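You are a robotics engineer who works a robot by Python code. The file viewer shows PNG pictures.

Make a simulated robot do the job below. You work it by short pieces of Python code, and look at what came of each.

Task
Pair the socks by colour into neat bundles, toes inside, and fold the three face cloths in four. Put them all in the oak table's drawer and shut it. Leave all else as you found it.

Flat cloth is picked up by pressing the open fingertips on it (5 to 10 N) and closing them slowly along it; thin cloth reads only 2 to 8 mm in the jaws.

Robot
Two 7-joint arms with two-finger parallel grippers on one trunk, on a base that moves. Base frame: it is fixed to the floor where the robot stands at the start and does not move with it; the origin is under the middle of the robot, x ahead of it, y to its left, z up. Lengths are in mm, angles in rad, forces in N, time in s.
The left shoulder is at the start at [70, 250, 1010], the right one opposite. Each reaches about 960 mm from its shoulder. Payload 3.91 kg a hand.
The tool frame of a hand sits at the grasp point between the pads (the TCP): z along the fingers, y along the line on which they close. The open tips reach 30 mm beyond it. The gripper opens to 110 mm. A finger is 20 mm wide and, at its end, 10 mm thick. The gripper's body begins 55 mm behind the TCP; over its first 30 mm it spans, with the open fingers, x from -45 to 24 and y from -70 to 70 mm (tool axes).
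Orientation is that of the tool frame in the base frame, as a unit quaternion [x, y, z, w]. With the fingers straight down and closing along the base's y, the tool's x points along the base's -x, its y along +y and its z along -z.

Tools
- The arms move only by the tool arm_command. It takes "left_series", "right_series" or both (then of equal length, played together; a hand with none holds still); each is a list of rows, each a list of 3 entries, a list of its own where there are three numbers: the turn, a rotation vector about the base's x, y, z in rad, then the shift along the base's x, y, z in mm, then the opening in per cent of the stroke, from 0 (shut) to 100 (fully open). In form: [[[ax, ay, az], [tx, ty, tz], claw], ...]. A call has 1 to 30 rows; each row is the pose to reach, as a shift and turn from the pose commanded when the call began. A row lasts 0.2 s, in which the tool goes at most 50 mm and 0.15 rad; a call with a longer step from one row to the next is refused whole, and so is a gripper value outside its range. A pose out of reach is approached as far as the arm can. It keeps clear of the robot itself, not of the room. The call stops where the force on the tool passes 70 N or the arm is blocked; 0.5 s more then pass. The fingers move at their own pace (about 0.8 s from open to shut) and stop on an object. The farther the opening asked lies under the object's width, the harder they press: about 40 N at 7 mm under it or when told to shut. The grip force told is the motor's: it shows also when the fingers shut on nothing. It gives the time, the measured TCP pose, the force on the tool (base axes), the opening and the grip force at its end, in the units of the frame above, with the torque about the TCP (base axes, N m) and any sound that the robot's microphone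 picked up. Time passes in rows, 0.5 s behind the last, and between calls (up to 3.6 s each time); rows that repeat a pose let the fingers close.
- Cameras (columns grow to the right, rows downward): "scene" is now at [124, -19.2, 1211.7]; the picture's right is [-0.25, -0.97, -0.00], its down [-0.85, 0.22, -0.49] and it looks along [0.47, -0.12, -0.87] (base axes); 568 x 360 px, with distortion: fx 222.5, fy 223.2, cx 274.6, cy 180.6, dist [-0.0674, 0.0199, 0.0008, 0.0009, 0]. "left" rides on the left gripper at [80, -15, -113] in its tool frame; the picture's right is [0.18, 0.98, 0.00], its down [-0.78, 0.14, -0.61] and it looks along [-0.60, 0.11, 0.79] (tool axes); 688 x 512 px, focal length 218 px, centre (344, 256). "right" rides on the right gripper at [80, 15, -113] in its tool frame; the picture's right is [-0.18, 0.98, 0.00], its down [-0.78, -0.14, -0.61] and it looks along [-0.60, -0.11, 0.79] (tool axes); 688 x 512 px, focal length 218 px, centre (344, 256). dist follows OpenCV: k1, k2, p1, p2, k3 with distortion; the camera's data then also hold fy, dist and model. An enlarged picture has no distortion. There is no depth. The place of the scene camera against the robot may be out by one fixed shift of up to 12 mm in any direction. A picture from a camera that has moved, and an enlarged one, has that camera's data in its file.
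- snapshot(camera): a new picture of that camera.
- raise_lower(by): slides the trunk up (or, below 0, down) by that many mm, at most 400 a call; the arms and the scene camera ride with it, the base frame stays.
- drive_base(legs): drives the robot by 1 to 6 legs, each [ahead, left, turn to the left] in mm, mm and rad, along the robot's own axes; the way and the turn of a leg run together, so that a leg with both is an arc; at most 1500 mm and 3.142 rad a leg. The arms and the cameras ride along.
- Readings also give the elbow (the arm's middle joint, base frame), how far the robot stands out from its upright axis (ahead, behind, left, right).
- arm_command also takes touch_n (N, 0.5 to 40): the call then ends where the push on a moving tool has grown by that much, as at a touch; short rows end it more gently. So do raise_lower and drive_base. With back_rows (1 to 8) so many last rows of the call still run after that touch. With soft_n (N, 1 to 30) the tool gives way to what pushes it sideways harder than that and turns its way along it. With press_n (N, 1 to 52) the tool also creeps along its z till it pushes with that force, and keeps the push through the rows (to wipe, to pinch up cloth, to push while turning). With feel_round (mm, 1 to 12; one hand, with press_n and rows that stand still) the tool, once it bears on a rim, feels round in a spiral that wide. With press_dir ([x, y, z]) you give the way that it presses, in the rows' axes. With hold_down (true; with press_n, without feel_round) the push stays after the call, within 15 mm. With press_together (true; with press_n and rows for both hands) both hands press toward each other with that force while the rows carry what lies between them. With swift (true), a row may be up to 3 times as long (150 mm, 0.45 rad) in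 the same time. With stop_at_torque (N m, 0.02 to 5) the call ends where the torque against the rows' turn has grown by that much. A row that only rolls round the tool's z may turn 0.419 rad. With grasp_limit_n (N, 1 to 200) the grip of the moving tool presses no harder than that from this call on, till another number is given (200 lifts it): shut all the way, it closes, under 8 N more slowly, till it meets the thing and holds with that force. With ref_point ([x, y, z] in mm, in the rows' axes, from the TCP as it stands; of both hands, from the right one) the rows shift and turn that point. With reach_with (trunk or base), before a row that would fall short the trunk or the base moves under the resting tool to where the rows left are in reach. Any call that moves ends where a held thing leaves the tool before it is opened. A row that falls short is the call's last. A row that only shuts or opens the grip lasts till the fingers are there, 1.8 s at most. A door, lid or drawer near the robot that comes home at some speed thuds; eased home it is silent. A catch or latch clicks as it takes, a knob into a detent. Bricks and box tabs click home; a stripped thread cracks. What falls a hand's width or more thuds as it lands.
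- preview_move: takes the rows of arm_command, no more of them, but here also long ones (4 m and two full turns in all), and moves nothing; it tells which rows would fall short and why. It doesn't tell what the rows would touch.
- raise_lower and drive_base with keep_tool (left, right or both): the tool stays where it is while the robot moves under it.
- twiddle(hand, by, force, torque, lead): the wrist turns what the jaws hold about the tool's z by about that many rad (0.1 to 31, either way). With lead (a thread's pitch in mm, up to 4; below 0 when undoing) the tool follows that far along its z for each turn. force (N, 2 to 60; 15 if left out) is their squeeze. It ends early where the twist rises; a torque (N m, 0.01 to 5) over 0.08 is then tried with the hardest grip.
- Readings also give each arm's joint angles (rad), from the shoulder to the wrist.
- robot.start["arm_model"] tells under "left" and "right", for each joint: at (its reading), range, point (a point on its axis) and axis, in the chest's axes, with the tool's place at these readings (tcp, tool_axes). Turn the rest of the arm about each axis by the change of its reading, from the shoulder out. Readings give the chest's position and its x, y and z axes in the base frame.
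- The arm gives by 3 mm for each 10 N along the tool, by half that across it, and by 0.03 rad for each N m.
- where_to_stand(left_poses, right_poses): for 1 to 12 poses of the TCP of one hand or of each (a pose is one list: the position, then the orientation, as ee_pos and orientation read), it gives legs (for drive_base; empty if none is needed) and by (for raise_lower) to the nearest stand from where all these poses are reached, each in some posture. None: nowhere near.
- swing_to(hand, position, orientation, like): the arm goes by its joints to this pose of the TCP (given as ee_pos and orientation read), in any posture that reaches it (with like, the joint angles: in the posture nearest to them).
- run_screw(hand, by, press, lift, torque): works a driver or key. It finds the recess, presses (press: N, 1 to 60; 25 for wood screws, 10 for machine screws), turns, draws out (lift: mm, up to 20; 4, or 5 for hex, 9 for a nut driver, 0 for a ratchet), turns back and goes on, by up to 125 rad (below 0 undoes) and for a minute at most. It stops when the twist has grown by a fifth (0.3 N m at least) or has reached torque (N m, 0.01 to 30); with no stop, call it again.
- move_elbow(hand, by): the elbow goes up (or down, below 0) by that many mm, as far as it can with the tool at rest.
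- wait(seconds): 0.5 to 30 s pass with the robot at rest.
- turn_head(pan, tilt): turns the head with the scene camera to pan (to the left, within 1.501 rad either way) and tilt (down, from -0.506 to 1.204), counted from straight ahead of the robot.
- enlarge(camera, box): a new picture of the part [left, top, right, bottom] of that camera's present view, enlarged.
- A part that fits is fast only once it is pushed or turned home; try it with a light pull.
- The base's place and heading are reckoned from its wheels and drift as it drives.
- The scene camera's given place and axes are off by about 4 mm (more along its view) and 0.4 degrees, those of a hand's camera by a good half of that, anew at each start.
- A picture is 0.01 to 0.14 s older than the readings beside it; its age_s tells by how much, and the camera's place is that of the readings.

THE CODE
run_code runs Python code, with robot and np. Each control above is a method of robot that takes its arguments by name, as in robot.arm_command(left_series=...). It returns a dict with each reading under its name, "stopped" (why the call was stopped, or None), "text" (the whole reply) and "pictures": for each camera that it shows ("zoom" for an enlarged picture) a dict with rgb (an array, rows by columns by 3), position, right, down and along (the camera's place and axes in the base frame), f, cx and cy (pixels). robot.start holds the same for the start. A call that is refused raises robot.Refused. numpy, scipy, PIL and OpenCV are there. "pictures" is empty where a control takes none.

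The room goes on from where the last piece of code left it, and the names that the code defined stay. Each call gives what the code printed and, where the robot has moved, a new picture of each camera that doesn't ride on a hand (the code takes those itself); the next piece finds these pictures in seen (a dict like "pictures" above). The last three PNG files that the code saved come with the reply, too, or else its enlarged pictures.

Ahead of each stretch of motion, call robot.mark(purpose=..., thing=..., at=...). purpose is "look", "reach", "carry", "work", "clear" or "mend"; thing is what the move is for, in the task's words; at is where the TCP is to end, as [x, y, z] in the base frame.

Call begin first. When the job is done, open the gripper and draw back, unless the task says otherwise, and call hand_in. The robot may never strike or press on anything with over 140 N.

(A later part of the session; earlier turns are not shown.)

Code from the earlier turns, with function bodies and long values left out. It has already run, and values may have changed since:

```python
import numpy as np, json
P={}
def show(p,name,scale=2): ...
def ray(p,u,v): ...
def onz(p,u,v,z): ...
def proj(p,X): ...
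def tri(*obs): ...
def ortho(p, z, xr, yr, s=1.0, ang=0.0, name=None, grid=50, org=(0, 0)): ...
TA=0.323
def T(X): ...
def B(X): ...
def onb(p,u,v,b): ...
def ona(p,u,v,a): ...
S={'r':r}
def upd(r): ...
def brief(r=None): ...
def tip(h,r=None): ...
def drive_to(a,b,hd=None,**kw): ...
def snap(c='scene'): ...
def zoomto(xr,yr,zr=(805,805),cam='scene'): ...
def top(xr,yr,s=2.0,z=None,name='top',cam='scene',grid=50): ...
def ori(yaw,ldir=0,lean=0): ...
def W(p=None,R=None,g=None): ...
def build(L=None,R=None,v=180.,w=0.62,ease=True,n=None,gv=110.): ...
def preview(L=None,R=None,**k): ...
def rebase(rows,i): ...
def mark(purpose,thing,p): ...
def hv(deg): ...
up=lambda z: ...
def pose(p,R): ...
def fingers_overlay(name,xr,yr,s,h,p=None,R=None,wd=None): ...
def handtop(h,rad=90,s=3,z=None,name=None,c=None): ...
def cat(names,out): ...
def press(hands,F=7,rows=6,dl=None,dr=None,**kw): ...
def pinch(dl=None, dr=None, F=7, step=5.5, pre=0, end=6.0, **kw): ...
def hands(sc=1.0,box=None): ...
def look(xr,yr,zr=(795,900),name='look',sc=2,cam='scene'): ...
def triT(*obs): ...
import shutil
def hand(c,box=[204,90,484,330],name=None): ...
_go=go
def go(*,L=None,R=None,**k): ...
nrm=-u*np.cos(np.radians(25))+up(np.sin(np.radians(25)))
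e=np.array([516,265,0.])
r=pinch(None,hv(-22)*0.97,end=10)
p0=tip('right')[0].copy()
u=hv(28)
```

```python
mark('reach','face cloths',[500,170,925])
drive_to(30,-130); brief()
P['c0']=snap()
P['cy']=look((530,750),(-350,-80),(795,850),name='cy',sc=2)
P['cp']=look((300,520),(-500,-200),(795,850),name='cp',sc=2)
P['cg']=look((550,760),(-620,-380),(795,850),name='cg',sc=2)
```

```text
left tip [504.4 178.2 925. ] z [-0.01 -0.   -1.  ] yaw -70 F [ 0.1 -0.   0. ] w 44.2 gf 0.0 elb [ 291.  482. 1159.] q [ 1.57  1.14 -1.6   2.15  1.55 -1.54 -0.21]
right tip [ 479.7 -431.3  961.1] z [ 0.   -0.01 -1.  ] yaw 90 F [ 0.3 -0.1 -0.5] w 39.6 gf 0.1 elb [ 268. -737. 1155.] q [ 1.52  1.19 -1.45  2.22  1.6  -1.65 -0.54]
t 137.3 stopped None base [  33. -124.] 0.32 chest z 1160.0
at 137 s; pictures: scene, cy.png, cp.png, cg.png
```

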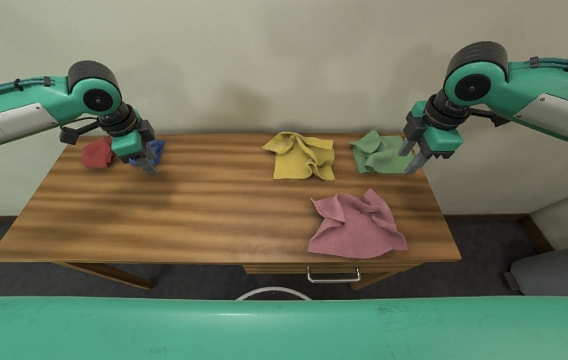

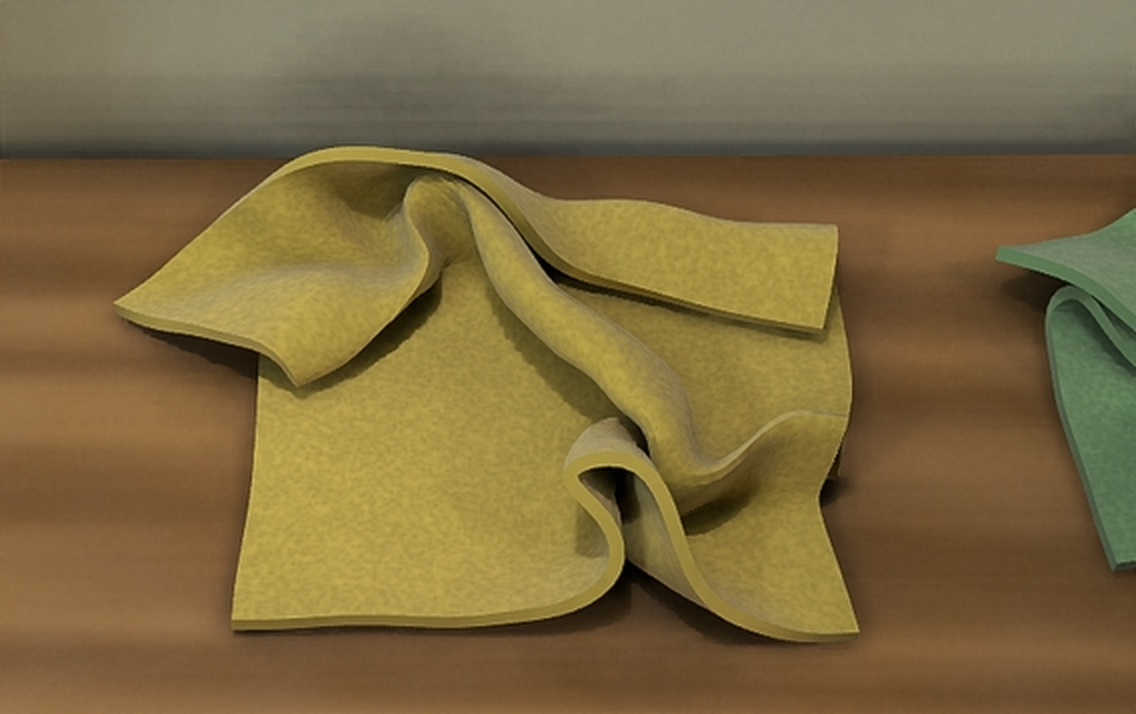

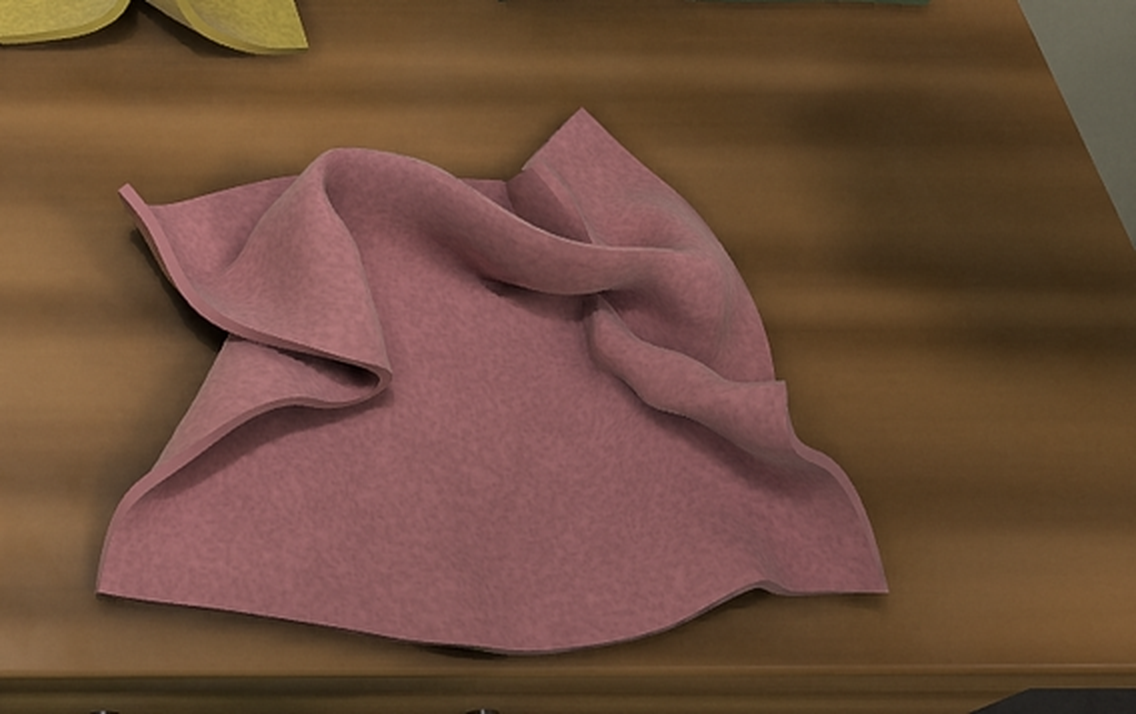

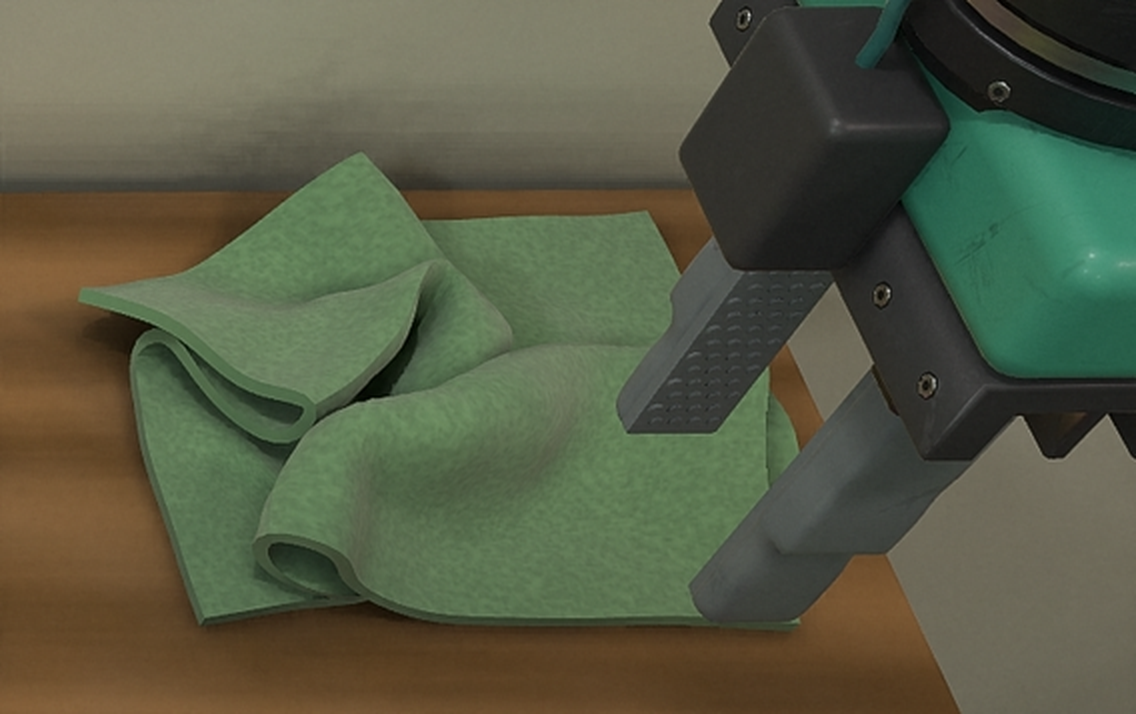

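```python
OFF=B([0,-5,-10])
def fix(p,c):
    if c=='scene': p=dict(p); p['position']=np.array(p['position'])+OFF
    return p
def snap(c='scene'): return fix(robot.snapshot(camera=c)['pictures'][c],c)
def zoomto(xr,yr,zr=(795,795),cam='scene'):
    p=snap(cam); pts=B([[a,b,z] for a in xr for b in yr for z in zr]); uv=proj(p,pts)
    H,W_=p['rgb'].shape[:2]
    box=[int(max(0,uv[:,0].min()-3)),int(max(0,uv[:,1].min()-3)),int(min(W_,uv[:,0].max()+3)),int(min(H,uv[:,1].max()+3))]
    return fix(robot.enlarge(camera=cam,box=box)['pictures']['zoom'],cam)
P['t']=top((280,760),(-630,-60),2.0,z=798,name='t2')
hand('right',box=None)
```

```text
at 137 s; pictures: t2.png, right.png
```

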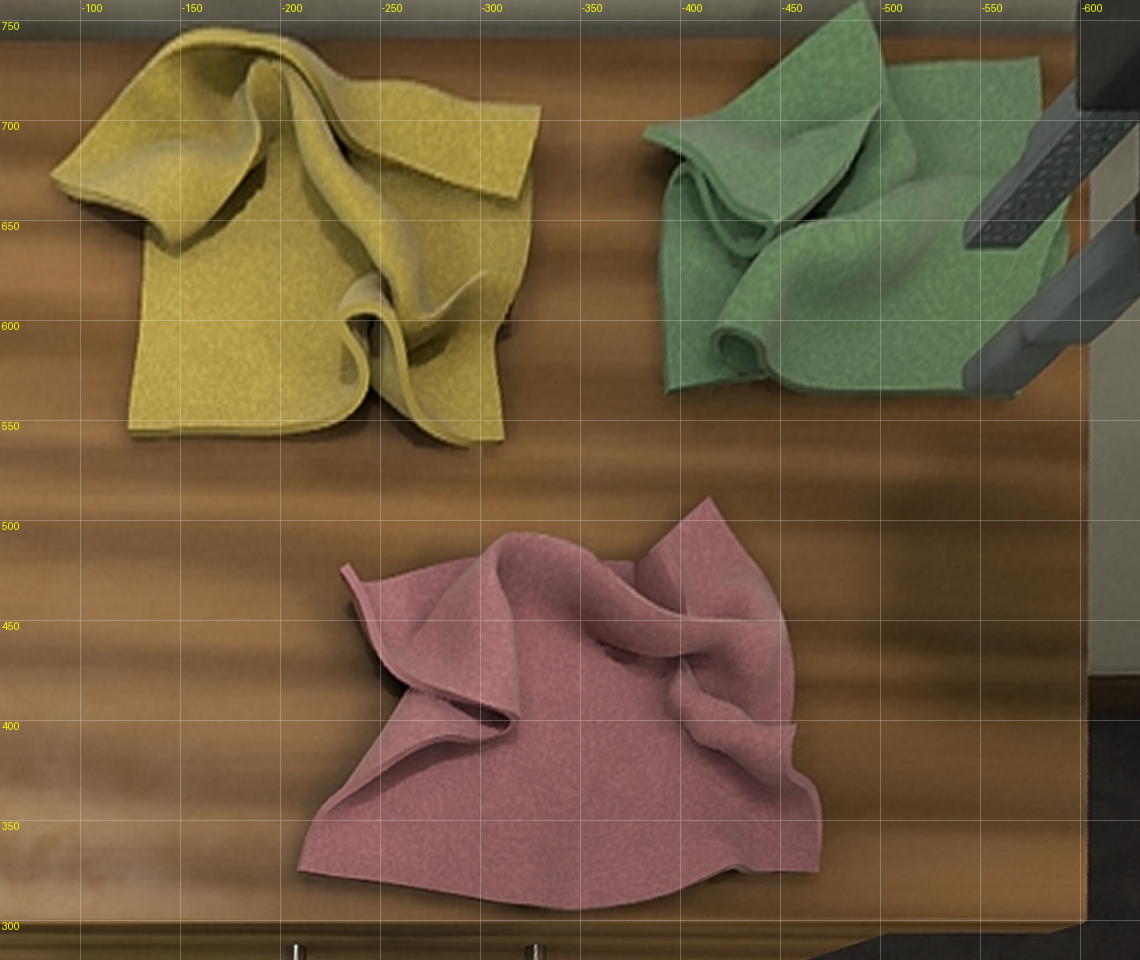

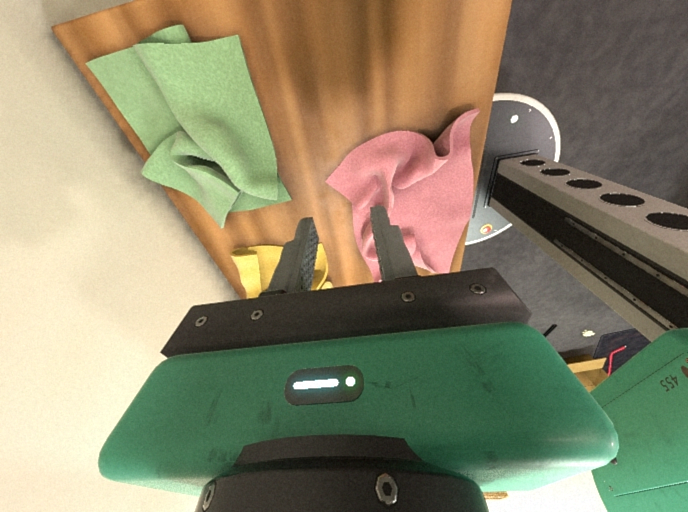

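```python
P['rr']=snap('right'); P['ll']=snap('left')
show(P['rr'],'right',1); show(P['ll'],'left',1); cat(['left','right'],'hands')
P['rz']=robot.enlarge(camera='right',box=[440,70,688,290])['pictures']['zoom']; show(P['rz'],'rz',1.5)
ortho(P['rr'],0,(-1200,500),(-1100,900),0.3,TA,'f0',grid=200); ortho(P['ll'],0,(-1200,500),(-1100,900),0.3,TA,'f1',grid=200); cat(['f1','f0'],'floor')
```

```text
at 137 s; pictures: hands.png, rz.png, floor.png
```

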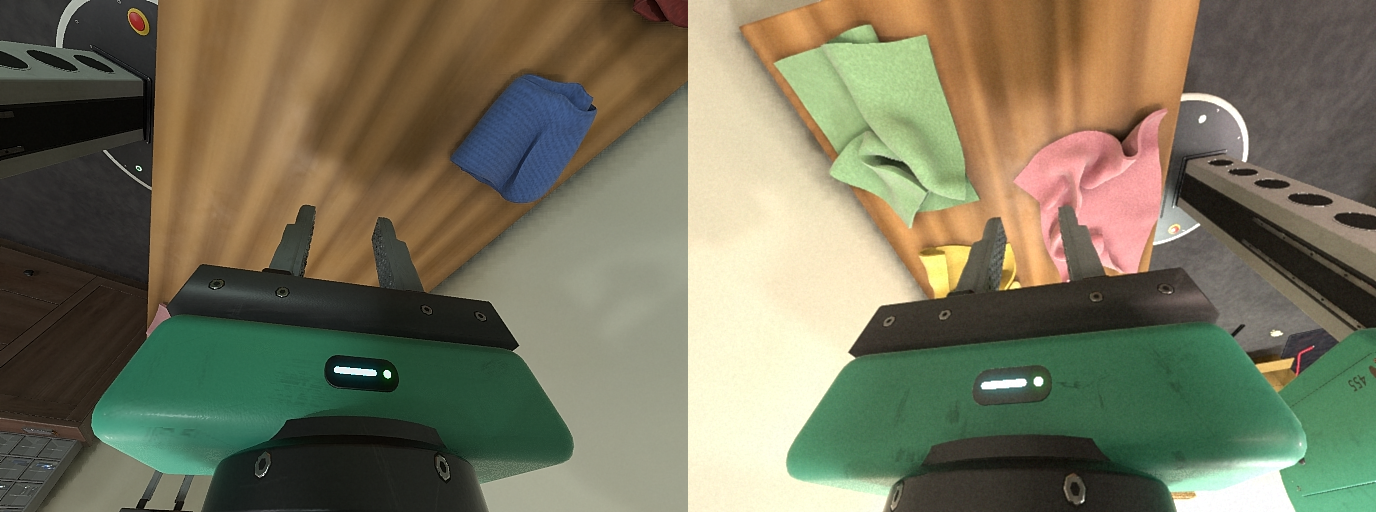

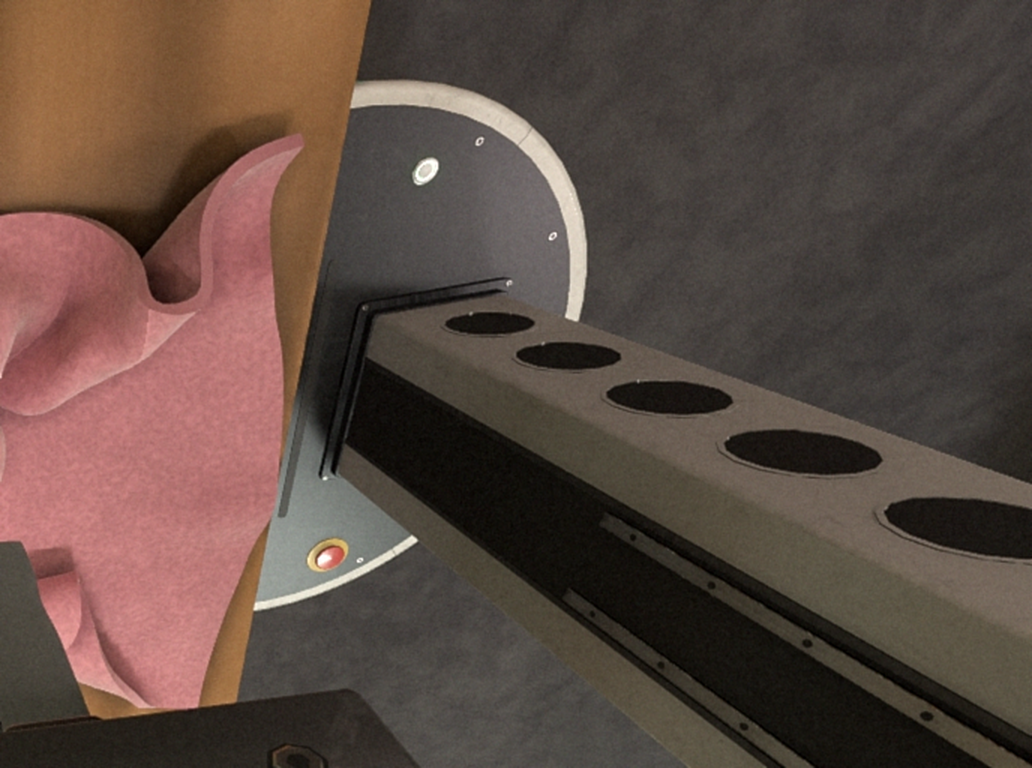

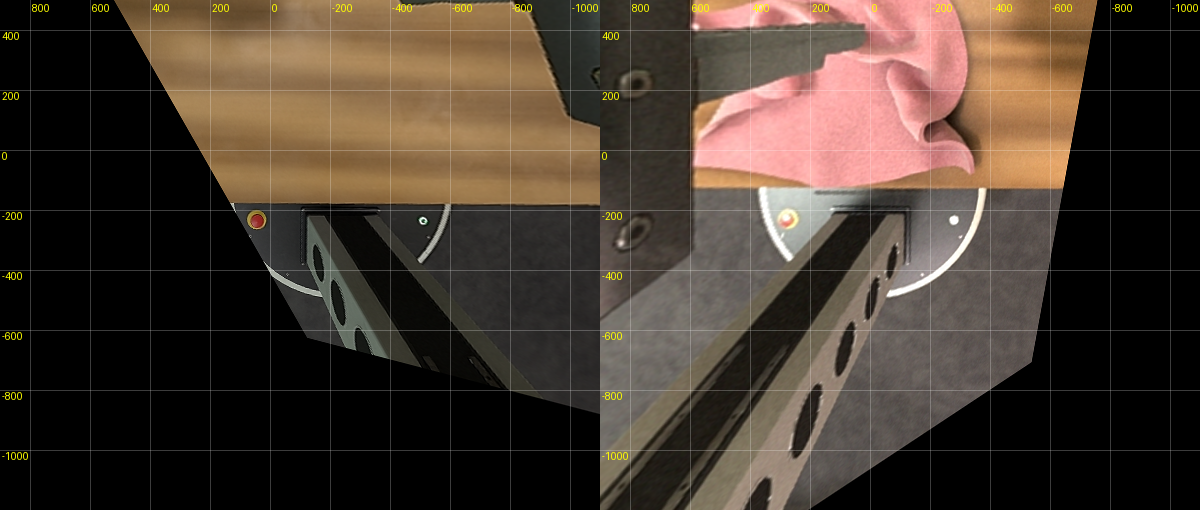

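```python
X,e=triT((P['ll'],139,21),(P['rr'],487,230)); print(X,e)
for u,v in [(372,318),(338,470),(500,293)]: print(T(onz(P['rz'],u/1.5,v/1.5,X[2])).round())
# chest lower front edge, seen from the first left-hand picture
print(S['r']['stands out'])
```

```text
[-66.5  96.9 258.6] [5.4, 5.4]
[ -53. -201.  259.]
[-56. -27. 259.]
[-177. -203.  259.]
[530.0, 290.0, 680.0, 680.0]
at 137 s; pictures: none, as the robot has not moved
```

```python
print('pink R',triT((P['cp'],444,296.5),(P['rz'],302/1.5,137/1.5)),'pink L',triT((P['cp'],48.5,296.5),(P['rz'],197/1.5,708/1.5)))
print('chest low edge',ona(P['rr'],592,400,178),ona(P['rr'],670,330,178))
eL=np.array([346,-236.5,0.]); eR=np.array([349,-451,0.])
Lw=[W([420,-60,905],ori(-88)),W(eL+[3,10,860],ori(-98),36),W(eL+up(822))]; Rw=[W([420,-445,915]),W(eR+[3,0,860],ori(90),36),W(eR+up(820))]
preview(Lw,Rw)
mark('reach','pink face cloth',eL+up(800))
go(L=Lw,R=Rw,v=210)
handtop('left',z=799); handtop('right',z=797); cat(['ht_left','ht_right'],'ht')
hands(1.0,[204,90,484,330])
```

```text
pink R (array([ 321.9, -464.3,  810.1]), [1.6, 1.6]) pink L (array([ 324.4, -206.3,  801.9]), [2.0, 2.0])
chest low edge [178.         -96.65281301 982.05354151] [ 178.         -262.77135825  976.20616506]
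15 rows: right hand would fall short: row 13 (row 13: joint 4 at its end (1 is at the shoulder); short by 18.0 mm and 0.0 rad; another posture of the arm reaches the last pose; with reach_with the robot looks for a place from which the rows are in reach)
left tip [ 349.5 -225.   862.1] z [ 0.  0. -1.] yaw -98 F [0. 0. 0.] w 35.2 gf 0.0 elb [ 500.  112. 1104.] q [ 1.44  0.02 -1.69  2.06  1.4  -1.53  0.34]
right tip [ 359.4 -452.   869.5] z [-0.  0. -1.] yaw 90 F [ 0.4  0.1 -0.3] w 36.6 gf 0.1 elb [ 168. -767. 1139.] q [ 1.31  1.44 -1.56  2.52  1.35 -1.45 -0.48]
t 141.1 stopped None base [  33. -124.] 0.32 chest z 1157.4
['right hand out of reach, approached as far as the arm can: row 12 (row 12: joint 4 at its end (1 is at the shoulder); short by 10.0 mm and 0.0 rad)', "left joints allow a turn about the tool's z of: [3.316, -2.793]", "right joints allow a turn about the tool's z of: [3.491, -2.443]"]
at 141 s; pictures: scene, ht.png, hands.png
```

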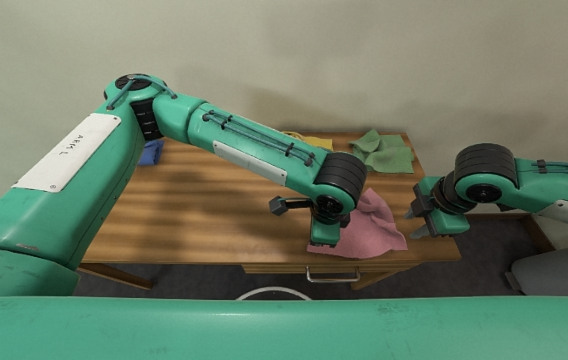

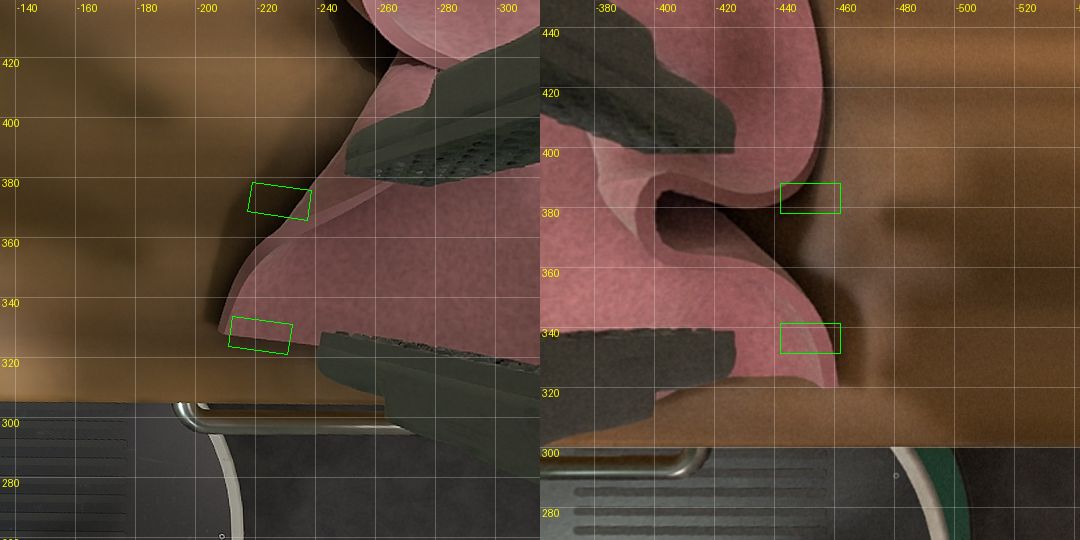

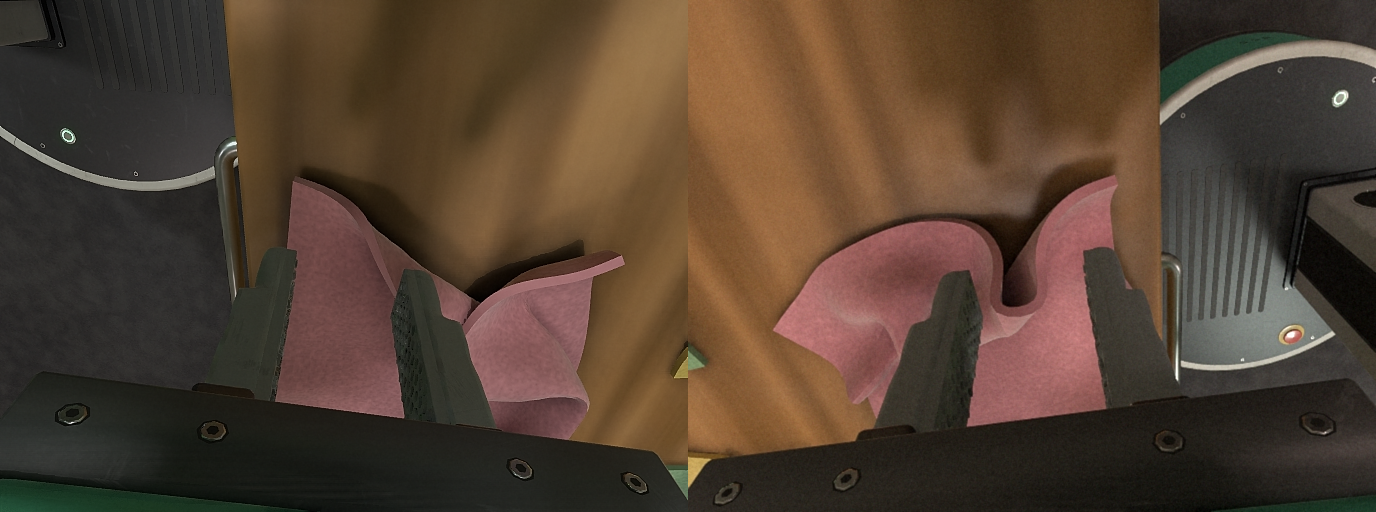

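```python
def pv(L=None,R=None,**k):
    o,_=build(L,R,**k); n=len(next(iter(o.values())))
    if n>30:
        ix=np.linspace(0,n-1,30).round().astype(int); o={a:[b[i] for i in ix] for a,b in o.items()}
    return robot.preview_move(**o)['text']
def go(*,L=None,R=None,check=True,**k):
    if check and 'reach_with' not in k:
        t=pv(L,R,**{a:k[a] for a in ('v','w','ease','n','gv') if a in k})
        assert t.startswith('every row'),t
    return _go(L,R,**k)
eL=np.array([338,-233,0.]); eR=np.array([334,-447,0.])
Lw=[W(eL+[-8,0,825],ori(-98,172,5),32),W(eL+[-5,0,809]),W(eL+up(805))]; Rw=[W(eR+[-6,0,825],ori(90,180,5),32),W(eR+[-4,0,807]),W(eR+up(802))]
print(pv(Lw,Rw))
print(robot.where_to_stand(left_poses=[pose(eL+up(800),ori(-98,172,5)),pose([480,330,960],ori(-90)),pose([350,330,810],ori(-90))],right_poses=[pose(eR+up(797),ori(90,180,5)),pose(eR+up(830),ori(90,180,5)),pose([480,90,960],ori(90)),pose([350,90,810],ori(90))])['text'])
```

```text
right hand would fall short: row 1, 2, 3, 4 (row 1: joint 4 at its end (1 is at the shoulder); short by 15.0 mm and 0.035 rad; the last pose is in reach with the trunk moved by 50.0 mm; with reach_with the robot looks for a place from which the rows are in reach)
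legs: [[0.0, 75.0, 0.0]]
by: 200.0
at 141 s; pictures: scene
```

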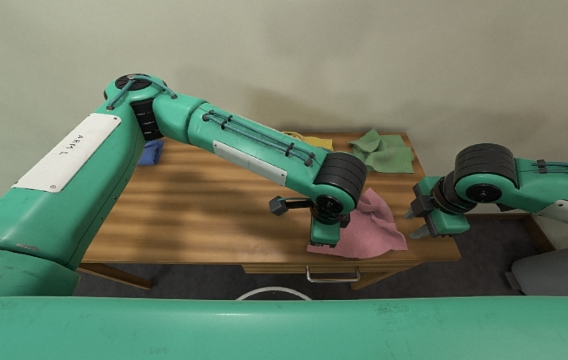

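```python
upd(robot.raise_lower(by=80,keep_tool='both')); S['g']={'left':36.,'right':36.}
go(L=Lw,R=Rw,v=90)
handtop('left',z=799,rad=70,s=4); handtop('right',z=797,rad=70,s=4); cat(['ht_left','ht_right'],'ht')
hands(1.0,[224,110,464,320])
```

```text
left tip [ 337.1 -232.9  805.9] z [ 0.09 -0.02 -1.  ] yaw -98 F [-0.1  0.   0.2] w 32.2 gf 0.0 elb [ 481.   93. 1111.] q [ 1.26 -0.04 -1.96  1.96  1.04 -1.4   0.41]
right tip [ 333.3 -446.6  802.6] z [ 0.08  0.   -1.  ] yaw 90 F [-0.1  0.1  0.6] w 33.5 gf 0.1 elb [ 189. -758. 1178.] q [ 1.01  1.34 -1.83  2.42  0.75 -1.15 -0.3 ]
t 144.5 stopped None base [  33. -124.] 0.32 chest z 1239.9
["left joints allow a turn about the tool's z of: [3.665, -3.316]", "right joints allow a turn about the tool's z of: [3.316, -2.793]"]
at 145 s; pictures: scene, ht.png, hands.png
```

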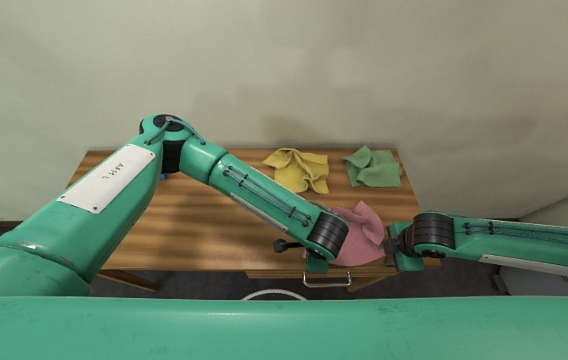

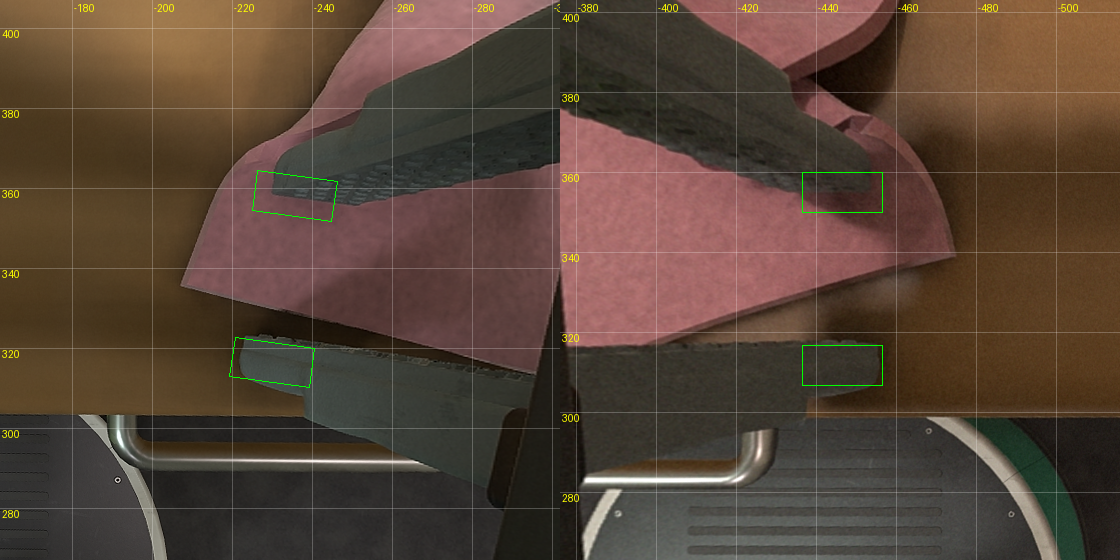

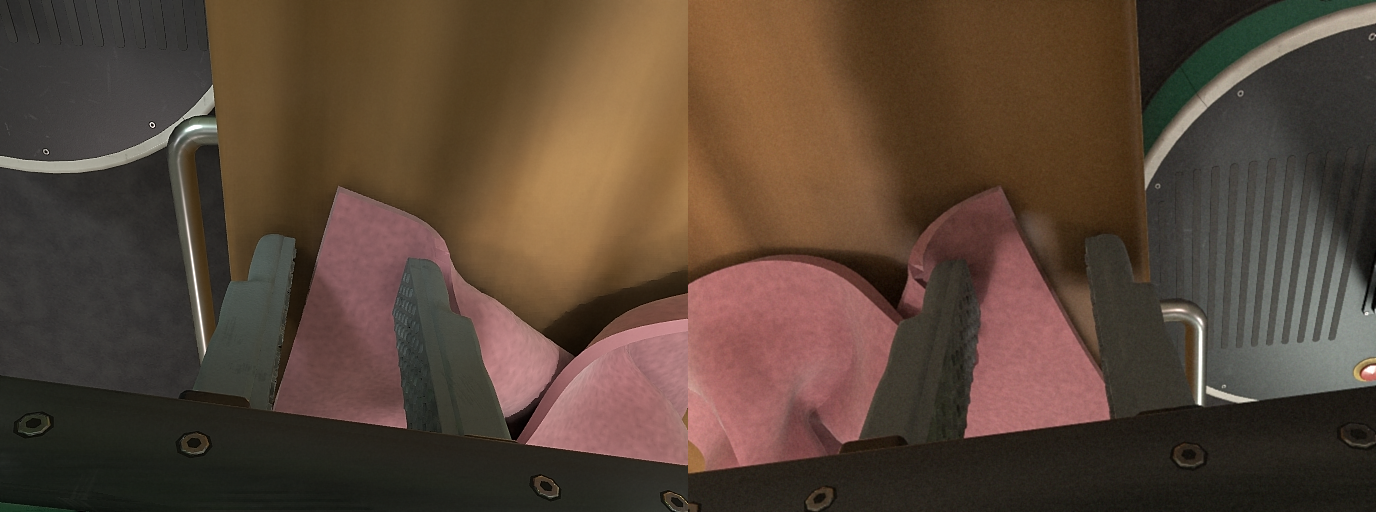

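```python
r=press(('left','right'),7,4)
hands(1.0,[224,110,464,320]); shutil.copy('hands.png','before.png')
assert T(r['right_force'])[2]>4 and T(r['left_force'])[2]>4
pinch(hv(-8),hv(0),end=4,step=5)
hands(1.0,[224,110,464,320])
```

```text
left tip [ 337.4 -232.5  801.6] z [ 0.09 -0.02 -1.  ] yaw -98 F [-0.4 -0.3  7.9] w 32.3 gf 0.6 elb [ 481.   93. 1109.] q [ 1.25 -0.03 -1.96  1.94  1.04 -1.39  0.4 ]
right tip [ 334.1 -446.2  800.3] z [ 0.09 -0.   -1.  ] yaw 90 F [-1.1 -2.3  7.9] w 33.4 gf 0.0 elb [ 191. -758. 1176.] q [ 1.    1.33 -1.83  2.41  0.74 -1.16 -0.29]
t 145.8 stopped None base [  33. -124.] 0.32 chest z 1240.3
["left joints allow a turn about the tool's z of: [3.665, -3.316]", "right joints allow a turn about the tool's z of: [3.316, -2.793]"]
left tip [ 350.6 -234.5  803.9] z [ 0.09 -0.01 -1.  ] yaw -98 F [-2.1  0.8  7.9] w 6.4 gf 16.6 elb [ 482.   96. 1113.] q [ 1.26 -0.03 -1.95  1.92  1.06 -1.38  0.37]
right tip [ 346.9 -445.7  801.5] z [ 0.09  0.   -1.  ] yaw 90 F [-1.7 -0.3  6.3] w 3.9 gf 9.3 elb [ 196. -756. 1175.] q [ 1.02  1.32 -1.81  2.39  0.78 -1.15 -0.31]
t 147.3 stopped None base [  33. -124.] 0.32 chest z 1240.0
["left joints allow a turn about the tool's z of: [3.491, -3.316]", "right joints allow a turn about the tool's z of: [3.316, -2.793]"]
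at 147 s; pictures: scene, before.png, hands.png
```

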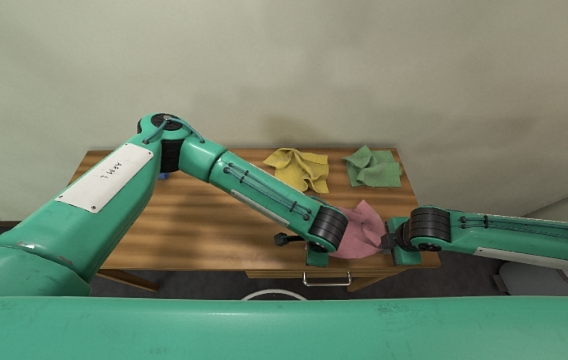

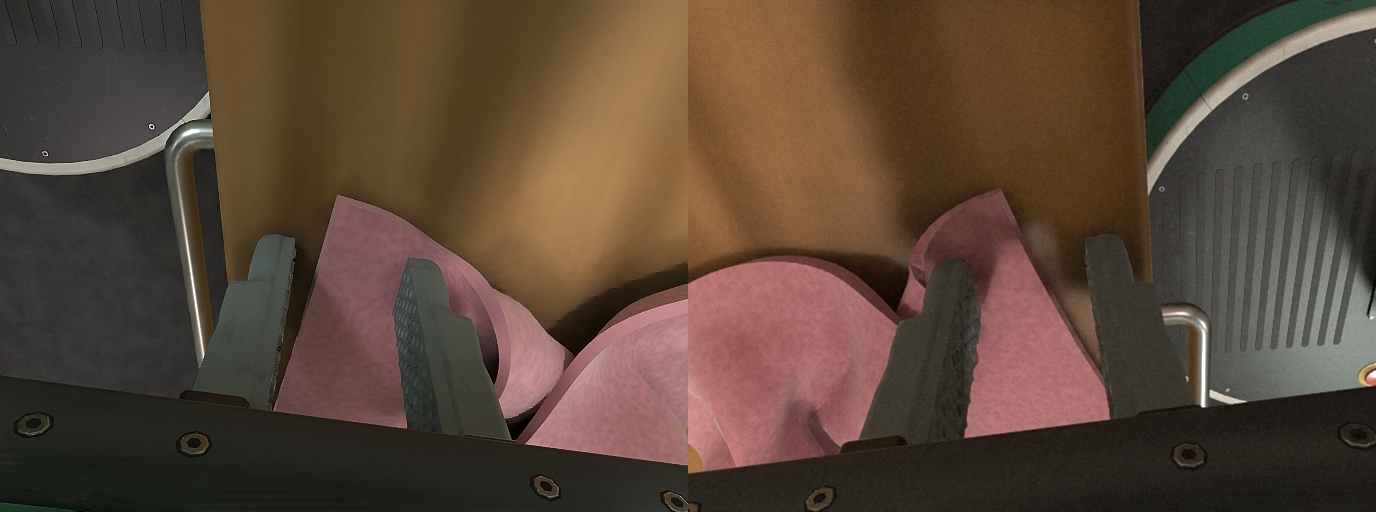

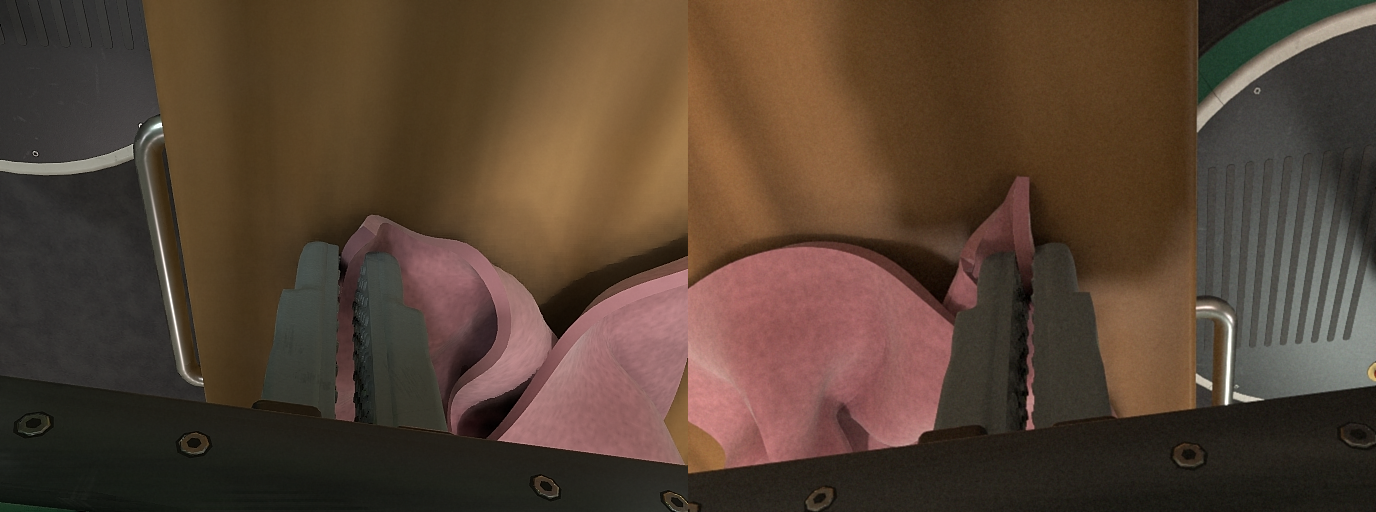

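```python
mark('carry','pink face cloth',[420,318,1110])
def both(cs,half,RL=None,RR=None,da=0):
    # cs: centre points; half: half the span (number or list)
    hs=np.broadcast_to(half,len(cs))
    return dict(L=[W(np.array(c,float)+[da,h,2],RL if i==0 else None) for i,(c,h) in enumerate(zip(cs,hs))],R=[W(np.array(c,float)+[-da,-h,-2],RR if i==0 else None) for i,(c,h) in enumerate(zip(cs,hs))])
go(**both([[385,-340,880],[420,-330,1000],[430,-260,1110],[430,-120,1120]],[106,107,108,108],ori(-90),ori(90)),v=150)
P['a']=look((400,460),(-290,50),(800,1160),sc=1.5)
hands(1.0)
```

```text
left tip [ 430.9  -12.  1119.1] z [ 0.  0. -1.] yaw -90 F [-0.1 -0.5 -0.3] w 3.7 gf 6.0 elb [ 434.  352. 1270.] q [ 1.65  0.65 -1.33  2.26  1.8  -1.75  0.08]
right tip [ 430.4 -229.1 1115.3] z [-0.  0. -1.] yaw 90 F [ 0.3  0.4 -0.5] w 3.9 gf 9.4 elb [ 431. -596. 1286.] q [ 1.7   0.64 -1.4   2.25  1.81 -1.7   0.06]
t 152.1 stopped None base [  33. -124.] 0.32 chest z 1239.9
["left joints allow a turn about the tool's z of: [3.142, -2.967]", "right joints allow a turn about the tool's z of: [2.967, -2.967]"]
at 154 s; pictures: scene, look.png, hands.png
```

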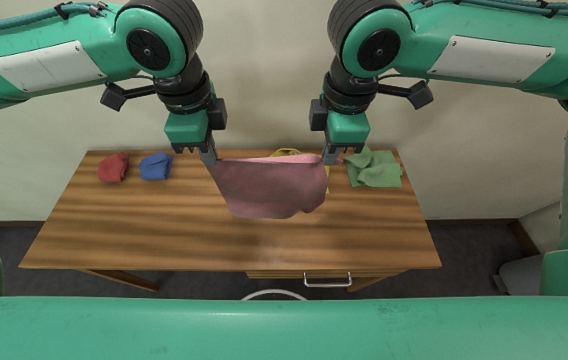

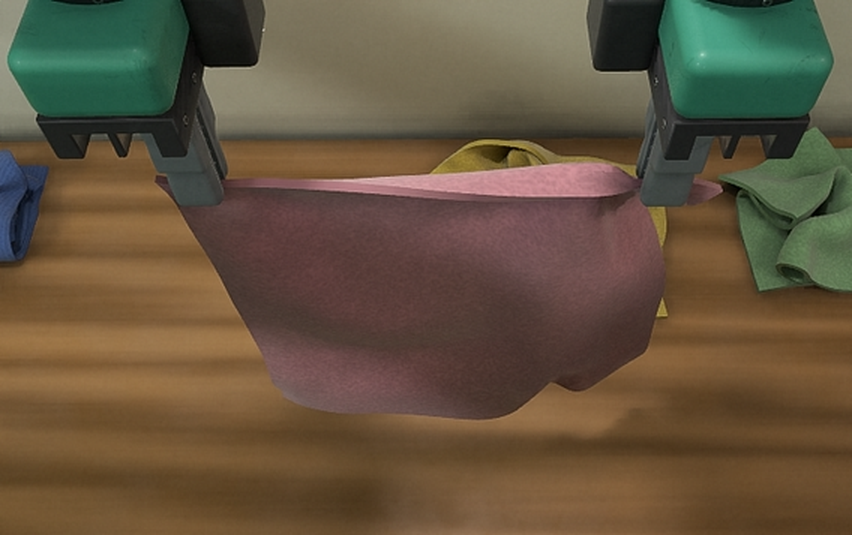

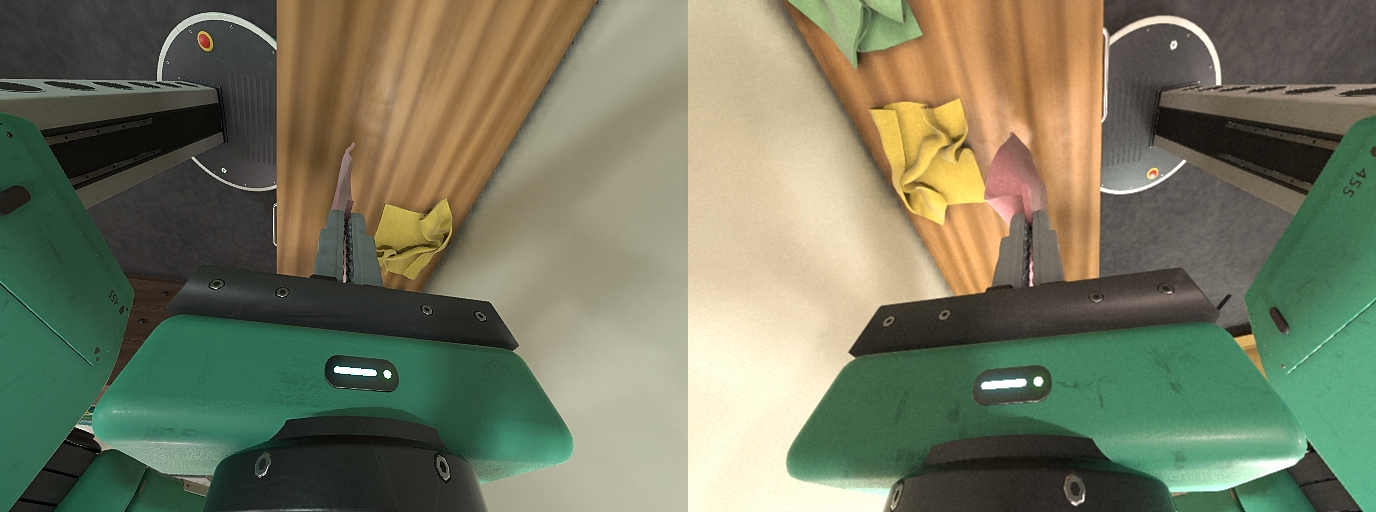

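```python
for u,v in [(275,390),(420,418),(580,390),(648,352),(225,185),(640,185)]:
    print((u,v),ona(P['a'],u/1.5,v/1.5,430).round())
hands(1.0,[270,110,420,260])
P['b']=robot.enlarge(camera='scene',box=[195,140,345,235])['pictures']['zoom']; show(P['b'],'look',2); P['b']=fix(P['b'],'scene')
```

```text
(275, 390) [430.  -7. 888.]
(420, 418) [ 430. -106.  839.]
(580, 390) [ 430. -218.  886.]
(648, 352) [ 430. -255.  941.]
(225, 185) [ 430.  -21. 1112.]
(640, 185) [ 430. -219. 1111.]
at 154 s; pictures: hands.png, look.png
```

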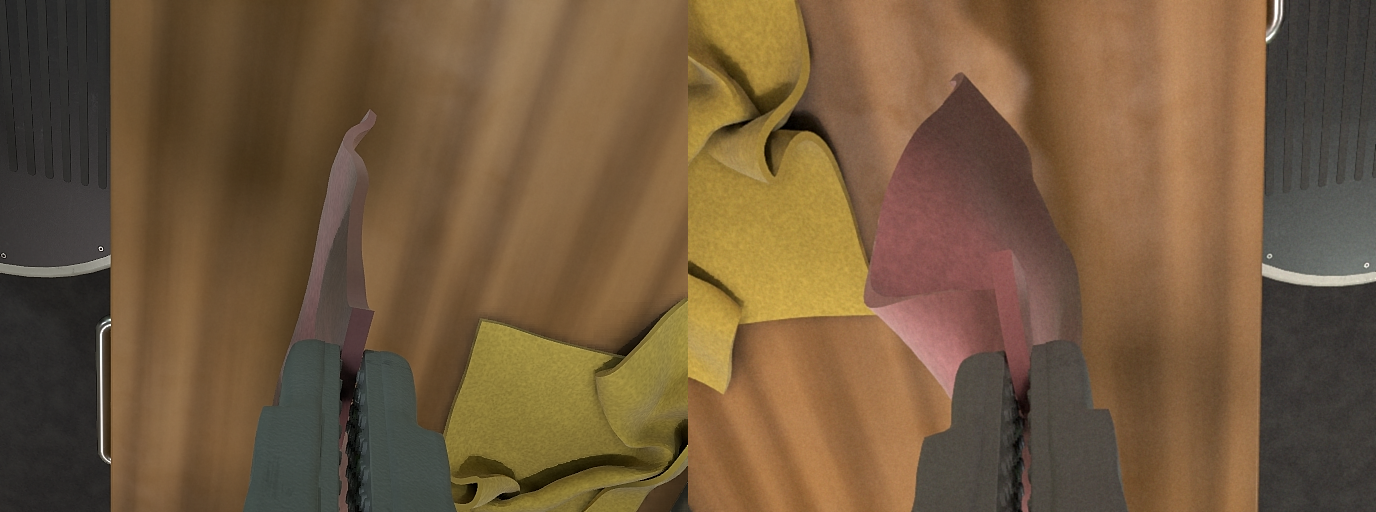

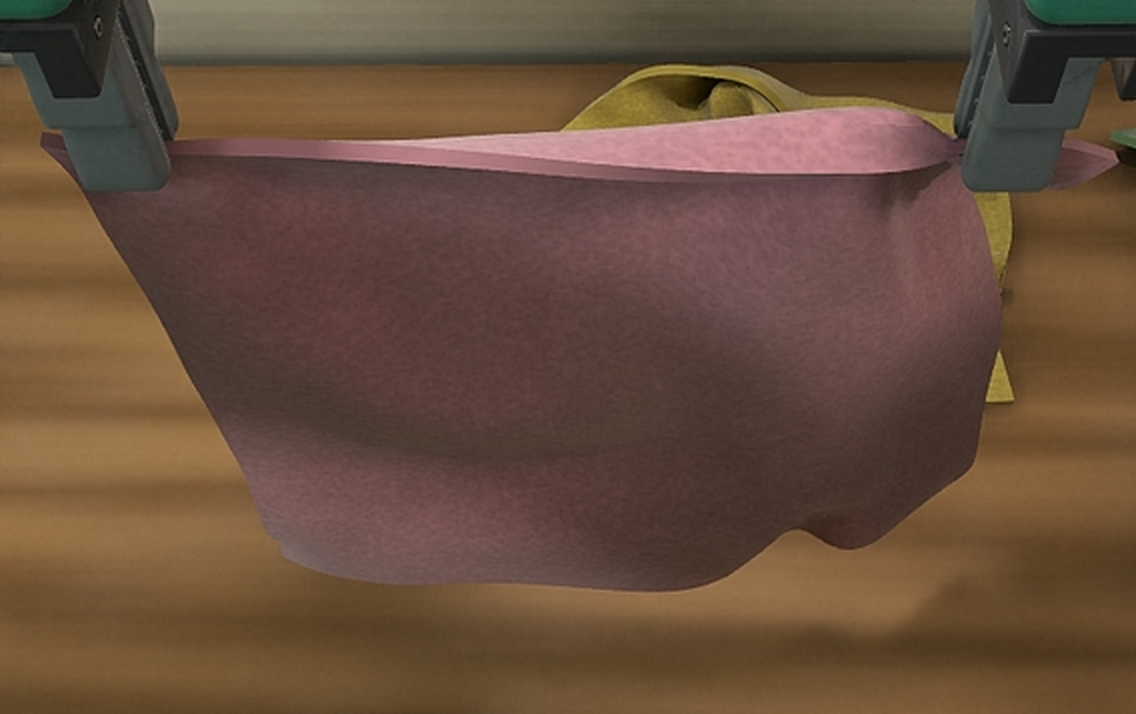

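```python
mark('work','pink face cloth',[560,321,940])
cb=210
wp=both([[400,60,1115],[345,cb-10,1100],[345,cb,1078],[400,cb,1035],[480,cb,982],[560,cb,940]],[110,111,111,111,111,111])
go(**wp,v=170)
P['a']=look((330,600),(40,380),(795,960),sc=2)
hands(1.0)
```

```text
left tip [560.  321.8 939.9] z [-0. -0. -1.] yaw -90 F [-0.2 -2.5 -0.2] w 3.7 gf 5.6 elb [ 239.  503. 1214.] q [ 1.34  1.27 -1.51  1.84  1.47 -1.44 -0.99]
right tip [559.3 101.9 938.3] z [-0. -0. -1.] yaw 90 F [ 0.4  2.4 -0.9] w 3.9 gf 8.9 elb [ 485. -259. 1215.] q [ 1.51 -0.24 -1.72  1.19  1.56 -1.43 -0.14]
t 158.1 stopped None base [  33. -124.] 0.32 chest z 1242.5
["left joints allow a turn about the tool's z of: [1.92, -4.014]", "right joints allow a turn about the tool's z of: [3.142, -2.793]"]
at 158 s; pictures: scene, look.png, hands.png
```

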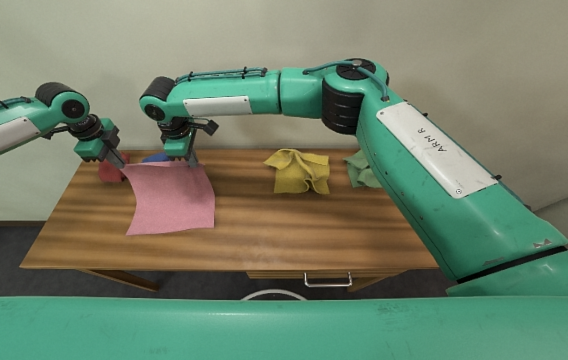

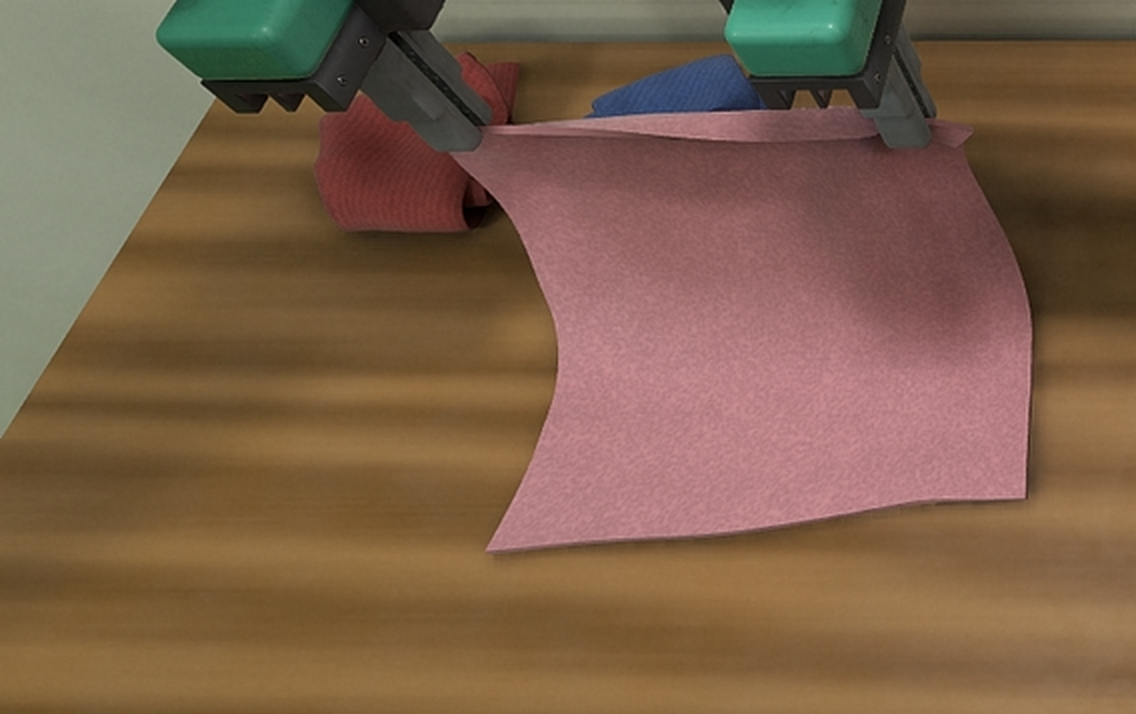

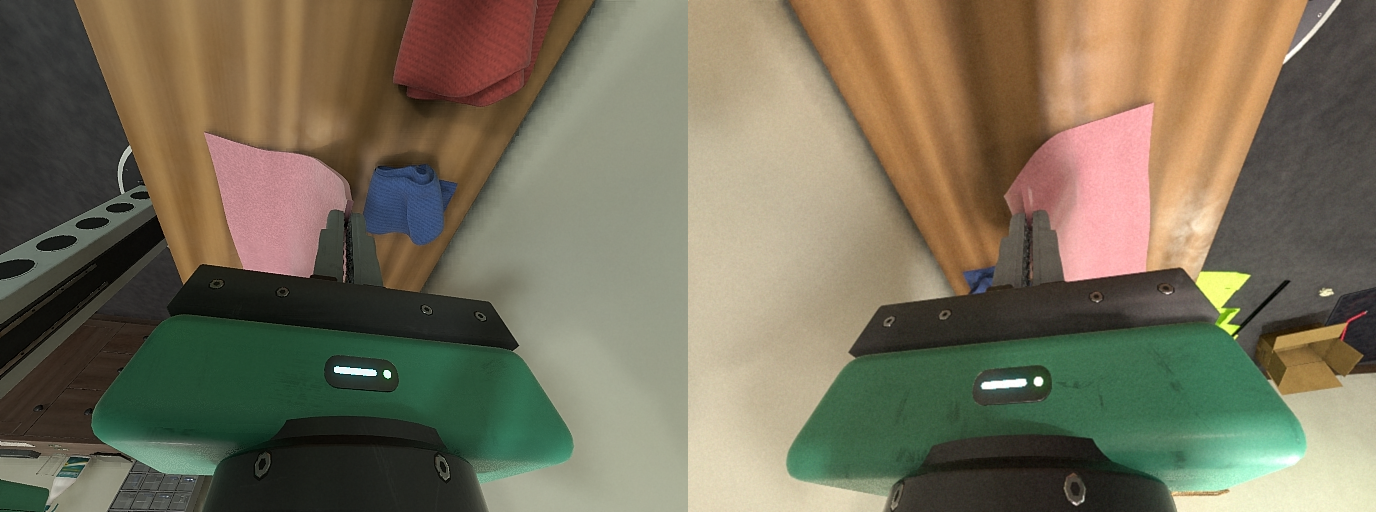

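```python
print('BL scene',T(onz(P['a'],487/2,551/2,799)).round(1),'hand',T(onz(P['left'],205,132,802)).round(1),triT((P['a'],487/2,551/2),(P['left'],205,132)))
print('BR scene',T(onz(P['a'],1027/2,498/2,799)).round(1),'hand',T(onz(P['right'],1153-688,103,798)).round(1),triT((P['a'],1027/2,498/2),(P['right'],1153-688,103)))
print('TR',ona(P['a'],972/2,131/2,559).round(1))
P['t']=top((330,620),(20,400),2.5,z=799,name='t2')
hands(1.0,[264,120,444,300])
```

```text
BL scene [393.9 329.  799. ] hand [397.6 332.1 802. ] (array([394.8, 330.7, 796.6]), [0.0, 0.0])
BR scene [421.5  58.1 799. ] hand [420.7  57.3 798. ] (array([421.3,  57.4, 799.6]), [0.4, 0.4])
TR [559.  75. 934.]
at 158 s; pictures: t2.png, hands.png
```

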